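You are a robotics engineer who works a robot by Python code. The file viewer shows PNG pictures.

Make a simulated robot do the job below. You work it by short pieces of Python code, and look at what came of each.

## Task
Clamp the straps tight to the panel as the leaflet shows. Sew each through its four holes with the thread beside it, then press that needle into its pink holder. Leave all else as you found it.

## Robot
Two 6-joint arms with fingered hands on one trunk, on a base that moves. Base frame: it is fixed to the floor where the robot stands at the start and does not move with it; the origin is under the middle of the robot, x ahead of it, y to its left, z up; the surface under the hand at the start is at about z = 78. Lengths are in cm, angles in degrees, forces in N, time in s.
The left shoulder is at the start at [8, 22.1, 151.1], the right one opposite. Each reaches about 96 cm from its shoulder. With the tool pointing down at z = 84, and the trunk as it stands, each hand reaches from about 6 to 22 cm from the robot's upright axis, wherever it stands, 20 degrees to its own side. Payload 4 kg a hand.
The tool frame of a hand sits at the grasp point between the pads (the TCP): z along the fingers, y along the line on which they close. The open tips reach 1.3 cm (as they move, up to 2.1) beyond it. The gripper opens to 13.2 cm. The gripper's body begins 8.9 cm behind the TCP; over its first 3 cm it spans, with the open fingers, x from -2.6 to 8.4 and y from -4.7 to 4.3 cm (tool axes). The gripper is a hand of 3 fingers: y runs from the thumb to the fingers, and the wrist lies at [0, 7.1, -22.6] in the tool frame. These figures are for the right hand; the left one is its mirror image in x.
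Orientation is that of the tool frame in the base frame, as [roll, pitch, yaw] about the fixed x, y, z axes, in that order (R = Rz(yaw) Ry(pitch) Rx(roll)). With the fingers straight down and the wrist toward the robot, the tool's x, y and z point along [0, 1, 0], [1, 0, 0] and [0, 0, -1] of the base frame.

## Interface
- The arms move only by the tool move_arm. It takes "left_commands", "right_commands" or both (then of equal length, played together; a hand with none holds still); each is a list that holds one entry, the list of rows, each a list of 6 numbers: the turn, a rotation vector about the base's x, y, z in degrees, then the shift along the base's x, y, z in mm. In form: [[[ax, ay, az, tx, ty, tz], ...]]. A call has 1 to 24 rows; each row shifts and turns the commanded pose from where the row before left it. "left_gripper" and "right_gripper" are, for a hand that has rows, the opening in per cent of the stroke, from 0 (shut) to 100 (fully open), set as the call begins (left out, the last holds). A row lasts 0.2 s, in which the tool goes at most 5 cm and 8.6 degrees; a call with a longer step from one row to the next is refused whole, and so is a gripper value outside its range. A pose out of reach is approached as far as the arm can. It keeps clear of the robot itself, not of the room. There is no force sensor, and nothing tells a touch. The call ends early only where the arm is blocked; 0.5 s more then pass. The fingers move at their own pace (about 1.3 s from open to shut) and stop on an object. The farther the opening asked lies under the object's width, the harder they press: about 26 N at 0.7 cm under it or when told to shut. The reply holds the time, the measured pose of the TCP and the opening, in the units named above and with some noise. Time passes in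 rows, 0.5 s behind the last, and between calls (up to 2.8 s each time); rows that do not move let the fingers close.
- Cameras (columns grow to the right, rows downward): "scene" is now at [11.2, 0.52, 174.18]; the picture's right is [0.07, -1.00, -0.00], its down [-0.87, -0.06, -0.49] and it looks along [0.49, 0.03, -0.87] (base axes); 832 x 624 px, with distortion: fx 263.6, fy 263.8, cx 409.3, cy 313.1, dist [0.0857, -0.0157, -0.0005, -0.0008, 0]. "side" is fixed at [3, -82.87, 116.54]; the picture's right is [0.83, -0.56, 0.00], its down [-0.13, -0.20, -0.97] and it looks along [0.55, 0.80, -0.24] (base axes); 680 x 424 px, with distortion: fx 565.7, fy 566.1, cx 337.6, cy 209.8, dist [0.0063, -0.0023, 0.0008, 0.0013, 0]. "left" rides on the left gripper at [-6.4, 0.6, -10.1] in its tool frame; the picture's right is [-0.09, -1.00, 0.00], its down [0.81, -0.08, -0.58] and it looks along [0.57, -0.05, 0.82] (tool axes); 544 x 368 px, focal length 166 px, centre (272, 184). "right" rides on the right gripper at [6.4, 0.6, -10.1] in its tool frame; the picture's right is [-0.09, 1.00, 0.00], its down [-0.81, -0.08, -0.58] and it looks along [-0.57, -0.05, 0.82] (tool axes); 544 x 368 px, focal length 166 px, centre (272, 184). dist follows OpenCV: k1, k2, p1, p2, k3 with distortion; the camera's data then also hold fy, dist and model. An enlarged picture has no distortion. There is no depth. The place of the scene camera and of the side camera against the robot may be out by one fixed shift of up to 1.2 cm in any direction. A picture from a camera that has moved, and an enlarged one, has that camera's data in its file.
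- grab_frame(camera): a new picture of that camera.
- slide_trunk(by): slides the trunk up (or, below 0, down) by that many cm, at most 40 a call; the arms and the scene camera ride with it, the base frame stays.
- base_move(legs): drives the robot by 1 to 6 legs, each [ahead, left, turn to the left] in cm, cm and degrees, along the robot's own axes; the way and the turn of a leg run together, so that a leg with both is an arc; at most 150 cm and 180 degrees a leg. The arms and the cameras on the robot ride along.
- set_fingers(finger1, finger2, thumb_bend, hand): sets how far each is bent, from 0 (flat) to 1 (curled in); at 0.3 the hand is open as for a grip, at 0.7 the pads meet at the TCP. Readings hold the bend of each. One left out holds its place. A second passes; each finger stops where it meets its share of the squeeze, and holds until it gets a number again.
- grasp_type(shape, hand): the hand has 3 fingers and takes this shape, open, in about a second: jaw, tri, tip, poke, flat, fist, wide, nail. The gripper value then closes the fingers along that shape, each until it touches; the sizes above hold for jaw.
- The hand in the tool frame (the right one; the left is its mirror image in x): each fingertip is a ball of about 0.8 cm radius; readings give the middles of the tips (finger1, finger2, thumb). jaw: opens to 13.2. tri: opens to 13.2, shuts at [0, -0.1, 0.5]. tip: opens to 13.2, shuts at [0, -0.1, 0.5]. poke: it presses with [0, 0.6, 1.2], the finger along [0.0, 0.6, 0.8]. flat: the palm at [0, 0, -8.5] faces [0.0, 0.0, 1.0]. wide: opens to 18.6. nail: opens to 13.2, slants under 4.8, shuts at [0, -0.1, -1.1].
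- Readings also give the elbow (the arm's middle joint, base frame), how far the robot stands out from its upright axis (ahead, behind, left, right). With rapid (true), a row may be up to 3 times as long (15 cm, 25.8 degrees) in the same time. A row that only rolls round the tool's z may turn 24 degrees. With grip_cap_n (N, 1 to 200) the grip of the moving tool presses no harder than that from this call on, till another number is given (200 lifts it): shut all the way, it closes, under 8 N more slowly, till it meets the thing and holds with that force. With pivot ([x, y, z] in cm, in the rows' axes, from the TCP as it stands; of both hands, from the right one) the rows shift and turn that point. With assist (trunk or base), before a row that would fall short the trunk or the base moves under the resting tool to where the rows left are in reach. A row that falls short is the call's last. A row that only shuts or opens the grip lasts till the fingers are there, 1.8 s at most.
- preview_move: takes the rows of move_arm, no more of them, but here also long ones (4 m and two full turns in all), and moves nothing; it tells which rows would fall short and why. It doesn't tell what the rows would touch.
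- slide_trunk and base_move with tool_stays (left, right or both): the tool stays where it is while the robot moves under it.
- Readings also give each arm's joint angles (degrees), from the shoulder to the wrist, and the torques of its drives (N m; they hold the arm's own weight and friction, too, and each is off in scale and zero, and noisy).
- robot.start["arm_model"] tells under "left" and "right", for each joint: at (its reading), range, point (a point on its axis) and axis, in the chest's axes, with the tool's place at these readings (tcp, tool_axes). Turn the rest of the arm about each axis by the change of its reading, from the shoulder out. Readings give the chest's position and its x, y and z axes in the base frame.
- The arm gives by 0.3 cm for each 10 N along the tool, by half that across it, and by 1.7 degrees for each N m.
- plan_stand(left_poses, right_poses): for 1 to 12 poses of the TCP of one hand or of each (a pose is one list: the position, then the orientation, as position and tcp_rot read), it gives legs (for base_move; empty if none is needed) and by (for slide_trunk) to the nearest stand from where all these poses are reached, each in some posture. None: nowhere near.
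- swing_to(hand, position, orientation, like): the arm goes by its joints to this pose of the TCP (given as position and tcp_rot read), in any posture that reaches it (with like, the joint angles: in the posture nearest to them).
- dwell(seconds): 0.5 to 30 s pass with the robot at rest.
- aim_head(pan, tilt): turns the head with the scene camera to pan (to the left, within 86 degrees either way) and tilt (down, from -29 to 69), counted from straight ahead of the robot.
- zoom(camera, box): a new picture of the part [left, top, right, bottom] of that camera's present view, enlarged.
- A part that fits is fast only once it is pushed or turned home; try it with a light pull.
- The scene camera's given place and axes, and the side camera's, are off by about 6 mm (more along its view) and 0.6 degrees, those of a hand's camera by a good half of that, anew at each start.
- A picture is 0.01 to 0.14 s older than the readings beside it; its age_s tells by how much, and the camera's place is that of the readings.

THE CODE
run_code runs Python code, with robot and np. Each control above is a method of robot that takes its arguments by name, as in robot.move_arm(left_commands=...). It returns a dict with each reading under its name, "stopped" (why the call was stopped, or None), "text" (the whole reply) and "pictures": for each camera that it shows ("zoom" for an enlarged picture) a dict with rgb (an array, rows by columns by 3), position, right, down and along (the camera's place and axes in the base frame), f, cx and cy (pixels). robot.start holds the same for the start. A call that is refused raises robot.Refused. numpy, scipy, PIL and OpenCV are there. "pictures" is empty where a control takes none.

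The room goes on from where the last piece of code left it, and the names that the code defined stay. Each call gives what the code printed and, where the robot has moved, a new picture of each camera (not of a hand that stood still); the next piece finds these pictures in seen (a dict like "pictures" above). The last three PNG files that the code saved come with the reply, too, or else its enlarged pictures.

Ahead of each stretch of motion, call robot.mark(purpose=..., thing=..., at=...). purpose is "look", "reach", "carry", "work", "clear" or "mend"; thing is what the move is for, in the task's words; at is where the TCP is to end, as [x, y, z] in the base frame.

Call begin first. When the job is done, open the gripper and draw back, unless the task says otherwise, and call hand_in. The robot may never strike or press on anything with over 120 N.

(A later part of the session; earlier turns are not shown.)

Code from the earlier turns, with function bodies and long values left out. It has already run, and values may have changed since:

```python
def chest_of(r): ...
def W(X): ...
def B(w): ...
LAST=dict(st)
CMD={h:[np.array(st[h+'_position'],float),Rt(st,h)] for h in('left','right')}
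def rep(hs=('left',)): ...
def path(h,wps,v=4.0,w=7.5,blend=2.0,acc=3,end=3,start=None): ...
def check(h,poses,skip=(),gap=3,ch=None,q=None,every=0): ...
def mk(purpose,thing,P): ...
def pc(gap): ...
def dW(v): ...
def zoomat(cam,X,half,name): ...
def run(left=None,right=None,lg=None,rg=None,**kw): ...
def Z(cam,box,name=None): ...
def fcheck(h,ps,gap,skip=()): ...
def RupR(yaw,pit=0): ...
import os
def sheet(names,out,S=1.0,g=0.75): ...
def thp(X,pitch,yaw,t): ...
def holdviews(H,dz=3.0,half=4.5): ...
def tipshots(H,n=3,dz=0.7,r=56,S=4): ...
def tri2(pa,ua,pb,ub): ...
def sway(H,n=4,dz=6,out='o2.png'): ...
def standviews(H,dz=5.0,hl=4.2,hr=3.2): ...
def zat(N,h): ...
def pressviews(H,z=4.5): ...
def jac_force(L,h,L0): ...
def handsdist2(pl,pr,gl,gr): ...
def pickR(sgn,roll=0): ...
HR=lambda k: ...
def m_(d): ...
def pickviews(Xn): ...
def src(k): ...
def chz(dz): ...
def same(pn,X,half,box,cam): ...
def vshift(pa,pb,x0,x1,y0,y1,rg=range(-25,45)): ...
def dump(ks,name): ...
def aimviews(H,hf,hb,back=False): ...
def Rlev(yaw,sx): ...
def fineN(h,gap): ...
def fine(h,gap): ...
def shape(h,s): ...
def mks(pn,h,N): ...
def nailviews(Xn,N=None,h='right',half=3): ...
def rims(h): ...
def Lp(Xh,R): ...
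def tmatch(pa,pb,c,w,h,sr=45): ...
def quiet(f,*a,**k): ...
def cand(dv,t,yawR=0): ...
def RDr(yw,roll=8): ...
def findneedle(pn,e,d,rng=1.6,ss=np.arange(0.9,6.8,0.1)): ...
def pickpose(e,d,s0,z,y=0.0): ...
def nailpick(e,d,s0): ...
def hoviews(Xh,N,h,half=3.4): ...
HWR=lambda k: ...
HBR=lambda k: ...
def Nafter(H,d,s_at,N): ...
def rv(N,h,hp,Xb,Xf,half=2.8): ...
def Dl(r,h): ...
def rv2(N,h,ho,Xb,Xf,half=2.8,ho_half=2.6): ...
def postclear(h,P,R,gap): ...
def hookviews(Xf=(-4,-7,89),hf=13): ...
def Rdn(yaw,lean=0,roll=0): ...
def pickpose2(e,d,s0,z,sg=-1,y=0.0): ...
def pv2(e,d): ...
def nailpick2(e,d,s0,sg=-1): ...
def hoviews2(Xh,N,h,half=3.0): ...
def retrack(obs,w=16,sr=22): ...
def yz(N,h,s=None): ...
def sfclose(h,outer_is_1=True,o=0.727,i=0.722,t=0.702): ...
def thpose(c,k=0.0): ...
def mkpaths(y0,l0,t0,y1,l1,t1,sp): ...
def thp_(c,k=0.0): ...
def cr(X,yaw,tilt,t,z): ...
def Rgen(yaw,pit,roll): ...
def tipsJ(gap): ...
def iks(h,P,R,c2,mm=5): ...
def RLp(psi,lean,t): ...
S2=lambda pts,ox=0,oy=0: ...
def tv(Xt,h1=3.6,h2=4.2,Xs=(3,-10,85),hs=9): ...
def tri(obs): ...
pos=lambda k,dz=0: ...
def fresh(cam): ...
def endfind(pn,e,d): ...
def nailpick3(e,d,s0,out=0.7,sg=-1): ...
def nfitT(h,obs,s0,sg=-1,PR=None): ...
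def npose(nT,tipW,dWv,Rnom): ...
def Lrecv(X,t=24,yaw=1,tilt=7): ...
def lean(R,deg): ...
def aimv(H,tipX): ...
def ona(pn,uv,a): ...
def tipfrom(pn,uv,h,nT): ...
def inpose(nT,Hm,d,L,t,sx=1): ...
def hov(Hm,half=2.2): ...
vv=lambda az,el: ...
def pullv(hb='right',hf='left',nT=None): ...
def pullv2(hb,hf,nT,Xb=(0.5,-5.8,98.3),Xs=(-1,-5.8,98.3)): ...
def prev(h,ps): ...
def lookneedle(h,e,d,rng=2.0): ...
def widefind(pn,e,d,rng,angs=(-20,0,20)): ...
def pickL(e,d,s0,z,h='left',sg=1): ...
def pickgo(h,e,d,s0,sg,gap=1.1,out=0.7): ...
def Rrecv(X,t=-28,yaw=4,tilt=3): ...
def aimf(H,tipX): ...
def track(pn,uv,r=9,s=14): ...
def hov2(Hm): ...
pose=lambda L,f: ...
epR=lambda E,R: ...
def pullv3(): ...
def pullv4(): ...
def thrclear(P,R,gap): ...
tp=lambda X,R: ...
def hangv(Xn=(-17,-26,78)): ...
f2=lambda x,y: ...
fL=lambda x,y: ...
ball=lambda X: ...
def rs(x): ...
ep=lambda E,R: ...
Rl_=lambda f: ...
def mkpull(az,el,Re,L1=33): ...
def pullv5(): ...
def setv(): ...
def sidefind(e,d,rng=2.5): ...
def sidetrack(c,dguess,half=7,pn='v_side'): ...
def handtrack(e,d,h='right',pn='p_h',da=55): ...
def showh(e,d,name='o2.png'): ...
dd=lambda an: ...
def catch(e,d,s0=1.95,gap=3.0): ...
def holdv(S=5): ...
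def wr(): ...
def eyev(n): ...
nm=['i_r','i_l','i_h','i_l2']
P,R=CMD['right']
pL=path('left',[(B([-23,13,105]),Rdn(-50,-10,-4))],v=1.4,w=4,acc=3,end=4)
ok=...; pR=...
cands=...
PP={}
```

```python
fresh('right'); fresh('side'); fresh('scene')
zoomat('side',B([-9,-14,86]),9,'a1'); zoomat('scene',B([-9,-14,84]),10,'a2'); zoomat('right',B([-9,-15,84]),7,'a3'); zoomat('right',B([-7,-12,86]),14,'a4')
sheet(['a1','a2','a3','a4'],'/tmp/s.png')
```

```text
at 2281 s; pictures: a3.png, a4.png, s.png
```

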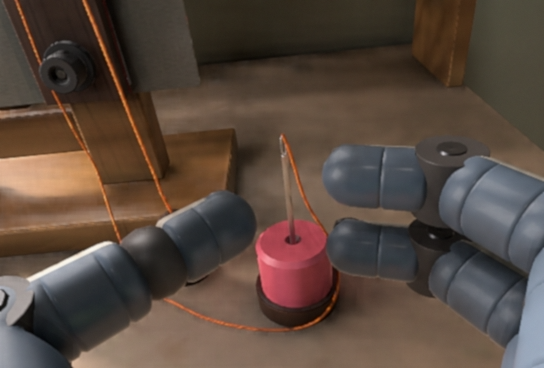

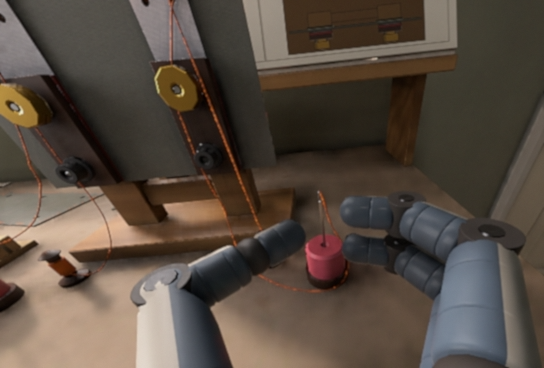

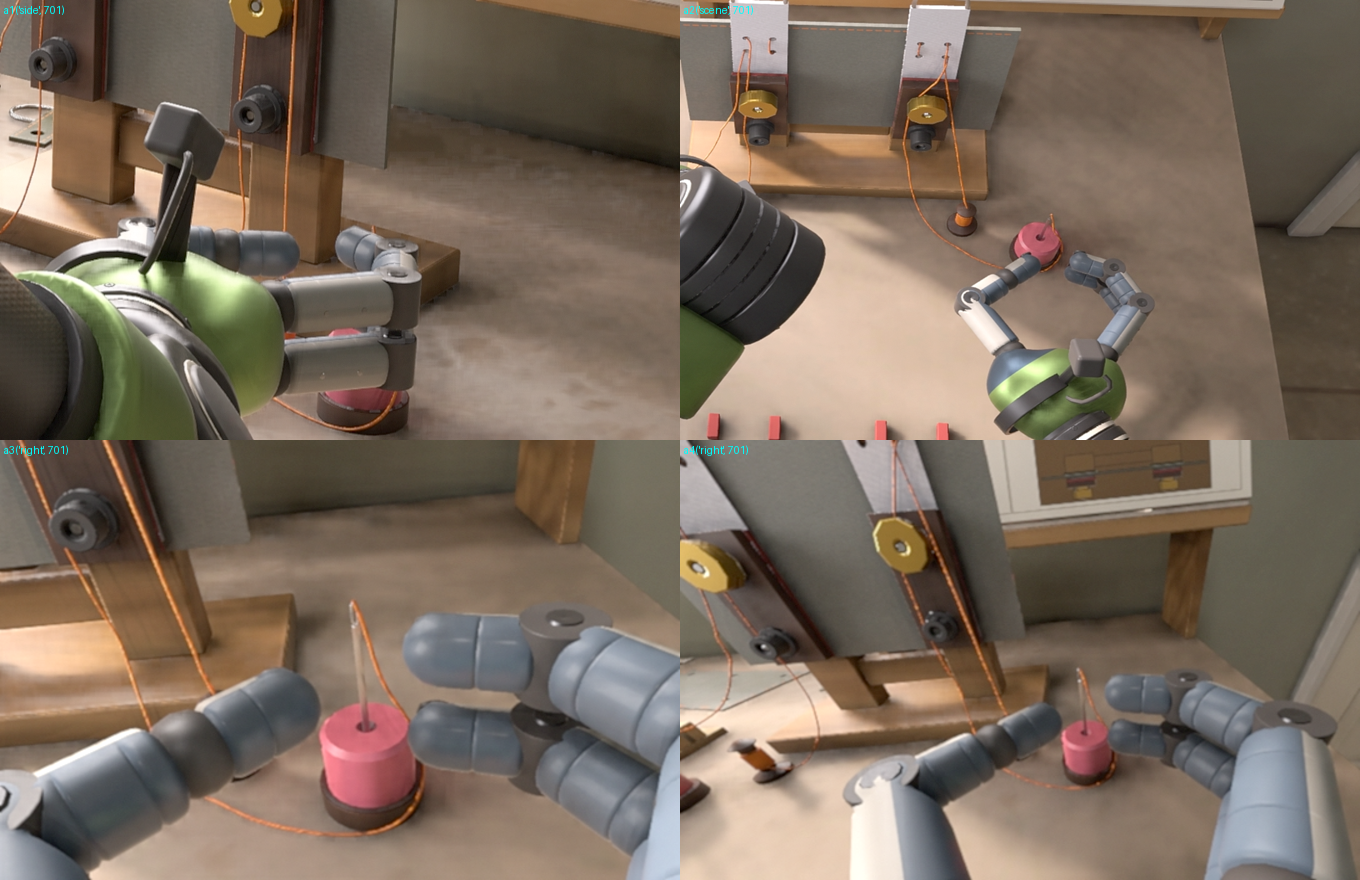

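```python
pR=PP['D']
pL=path('left',[(B([-23,13,105]),Rdn(-50,-10,-4))],v=1.4,w=4,acc=3,end=4)
print(prev('left',pL)); check('left',pL,gap=6); fcheck('right',pR,6)
mk('clear','right needle',pR[-1][0])
run(left=pL,right=pR,lg=pc(6),rg=pc(6))
rep(('left','right'))
```

```text
(True, 'every row is in reach\nleft fingertips at the last pose, as now bent (base frame): [[43.4, -3.0, 105.9], [45.3, -4.4, 106.4], [46.1, -1.2, 106.1]]')
left 12 rows; ikerr 0.0 joint margin (np.float64(10.4), 11, array([ -23.,  -13.,  137.,  -28.,  -97., -123.])) max step 3 end q [ -23.  -13.  137.  -28.  -97. -123.] 
   clear [(12.1, 'nutL', 'tip', 0), (13.2, 'redL', 'finger', 0), (13.4, 'holdL', 'tip', 0), (13.8, 'pan', 'finger', 1)]
  fine right [(3.0, 'table', 'box', 0), (4.4, 'holdR', 'fing', 0), (6.4, 'blk3', 'palm', 0), (6.8, 'spoolR', 'thumb', 0), (9.4, 'blk2', 'palm', 0)]
left t 2284.6 W [-22.75  12.77 105.04] meas-cmd [ 0.25 -0.23  0.04] [ 0.1 -0.2 -0.1] gap 5.99 q [ -24.  -14.  137.  -28.  -97. -123.]
right t 2284.6 W [-14.02 -21.64  99.86] meas-cmd [-0.02  0.36 -0.14] [-0.3  0.5 -0.2] gap 5.99 q [ 24. -14. 117.  58. -98.  43.]
at 2285 s; pictures: scene, right, left, side
```

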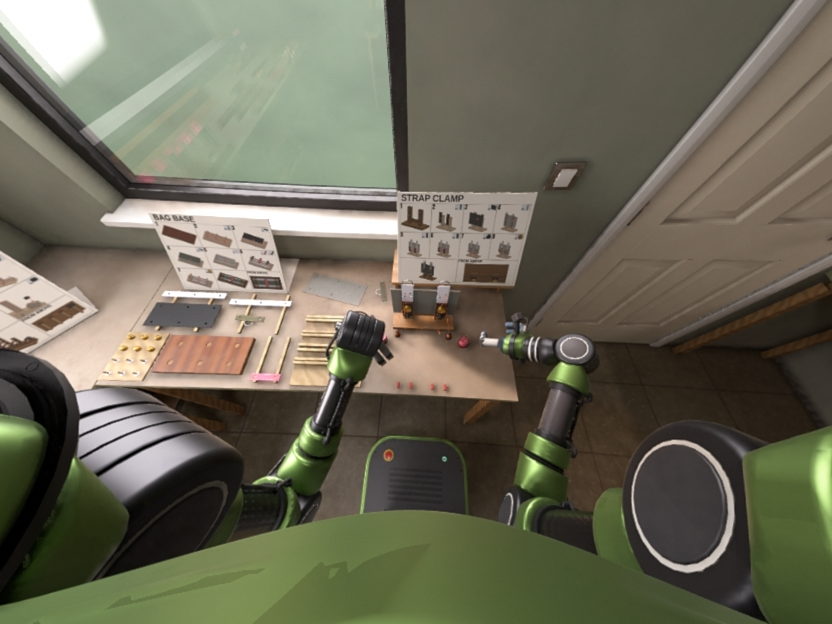

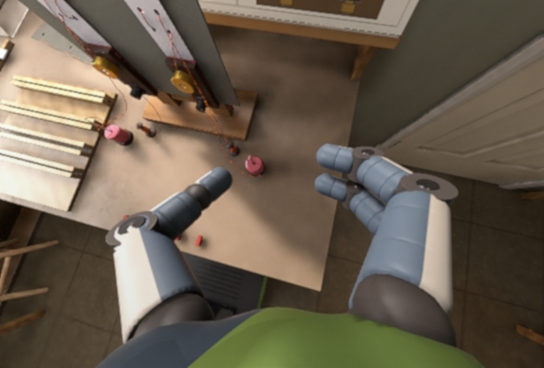

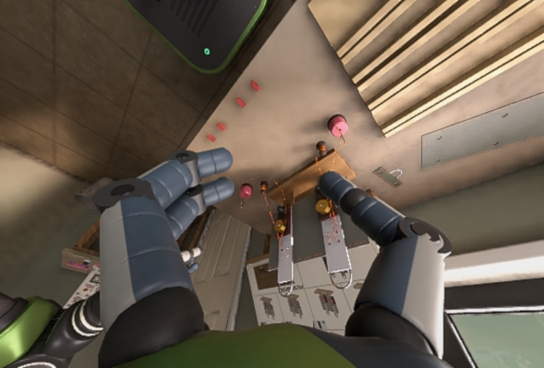

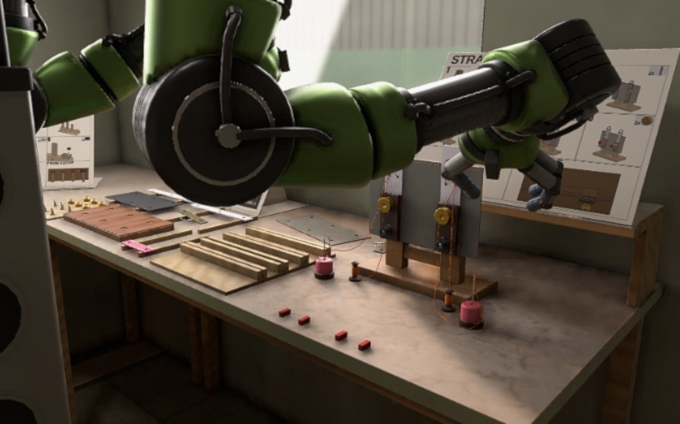

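```python
fresh('right'); fresh('side'); fresh('scene'); fresh('left')
zoomat('side',B([-9,-14,83]),6,'a1'); zoomat('side',B([-9,14,83]),7,'a2'); zoomat('side',B([-2,0,92]),9,'a3'); zoomat('scene',B([-2,0,95]),12,'a4')
sheet(['a1','a2','a3','a4'],'/tmp/s1.png')
zoomat('left',B([-2,0,96]),12,'b1'); zoomat('right',B([-2,0,96]),10,'b2'); zoomat('left',B([-9,15.5,82]),7,'b3'); zoomat('right',B([-9,-15.5,82]),6,'b4')
sheet(['b1','b2','b3','b4'],'/tmp/s2.png')
Z('scene',[392,185,542,297],'lf')
```

```text
at 2285 s; pictures: b4.png, s2.png, lf.png
```

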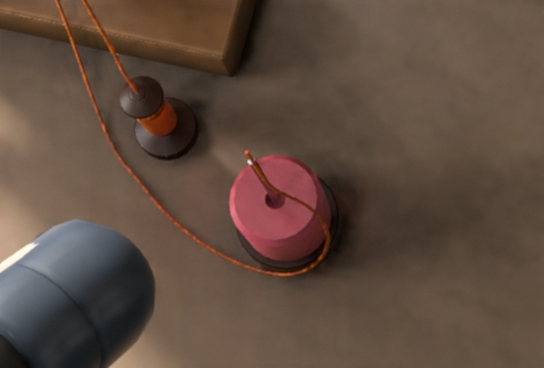

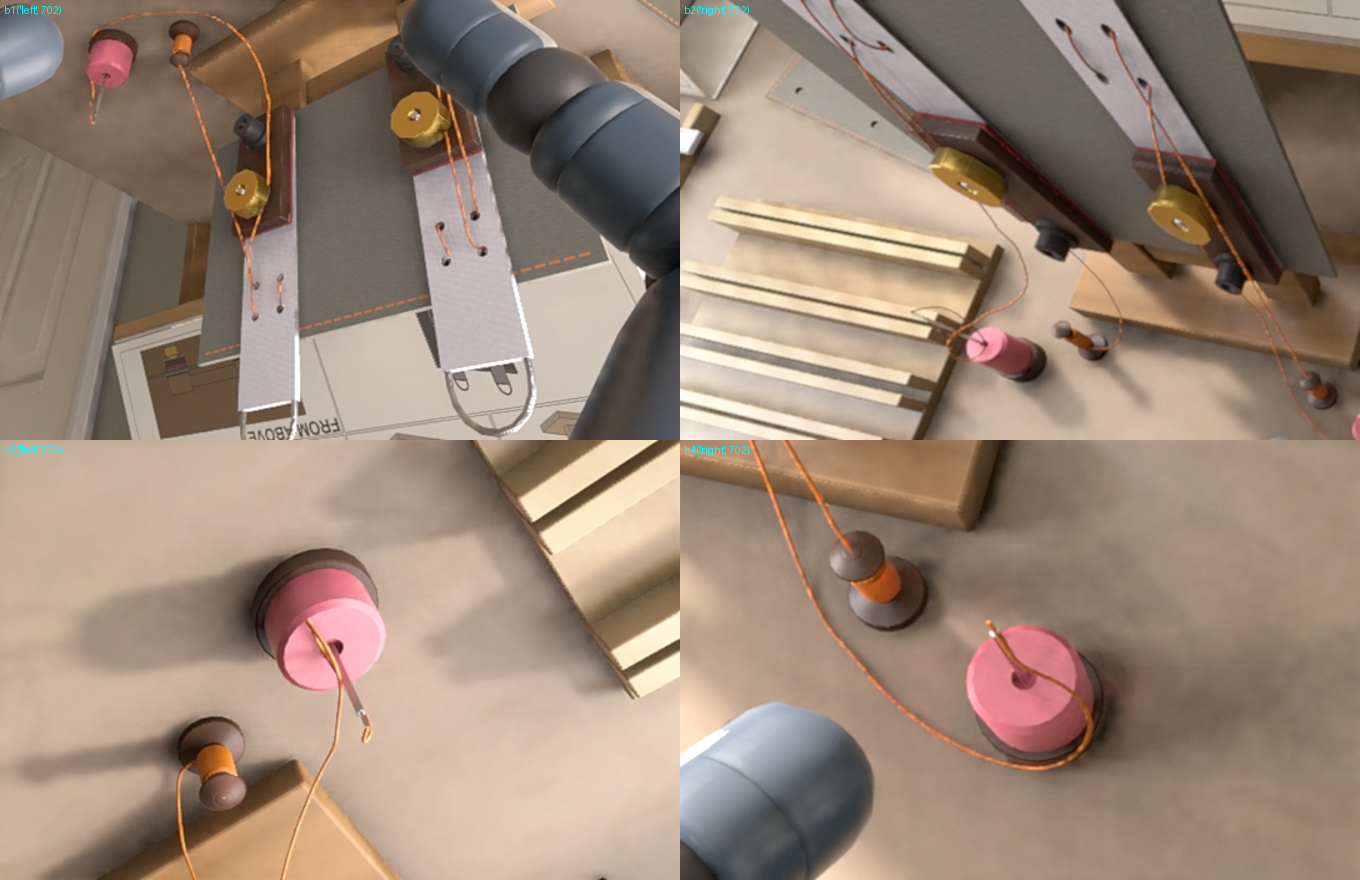

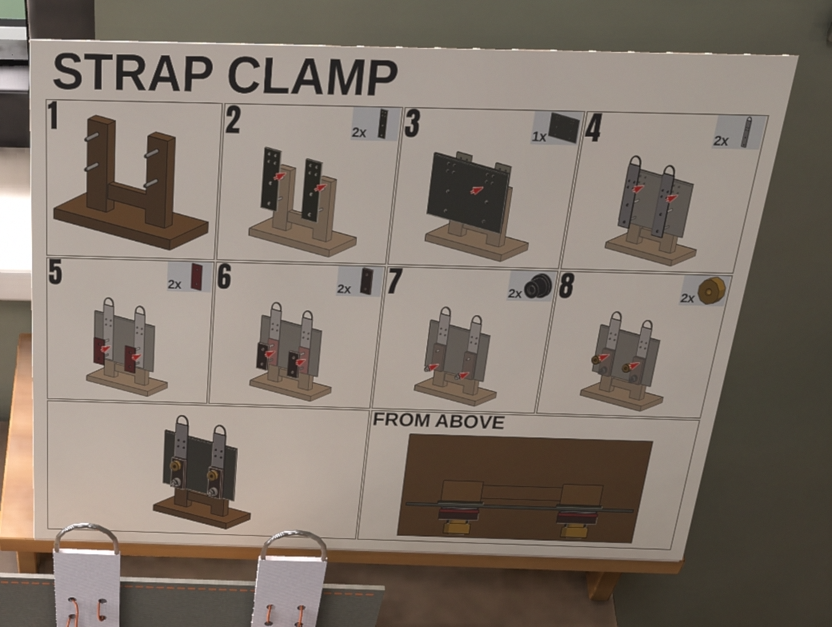

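```python
sheet(['a1','a2','a3','a4'],'/tmp/s1b.png')
```

```text
at 2285 s; pictures: s1b.png
```

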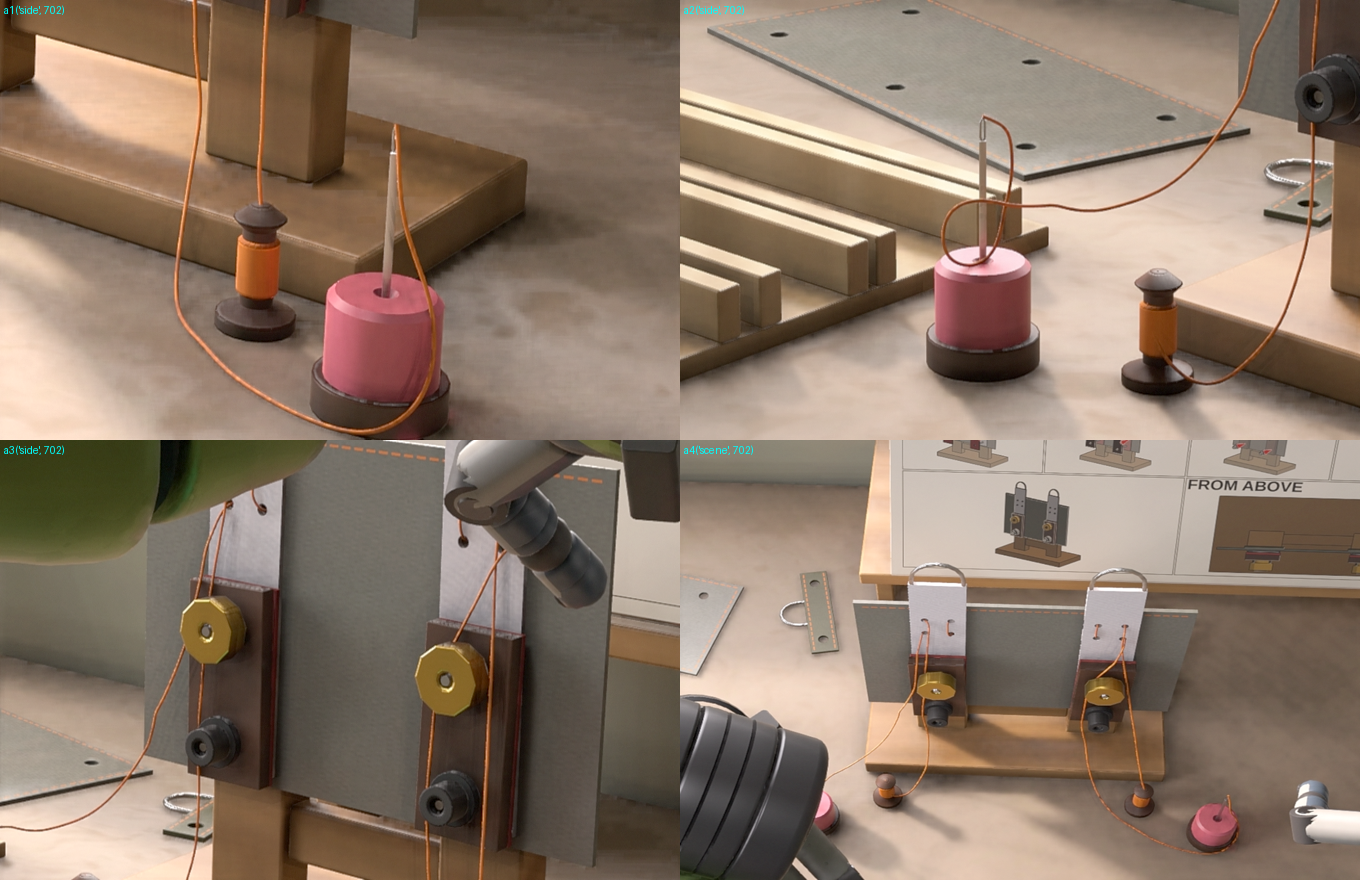

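Request:
hand_in()

```text
Handed in.
```

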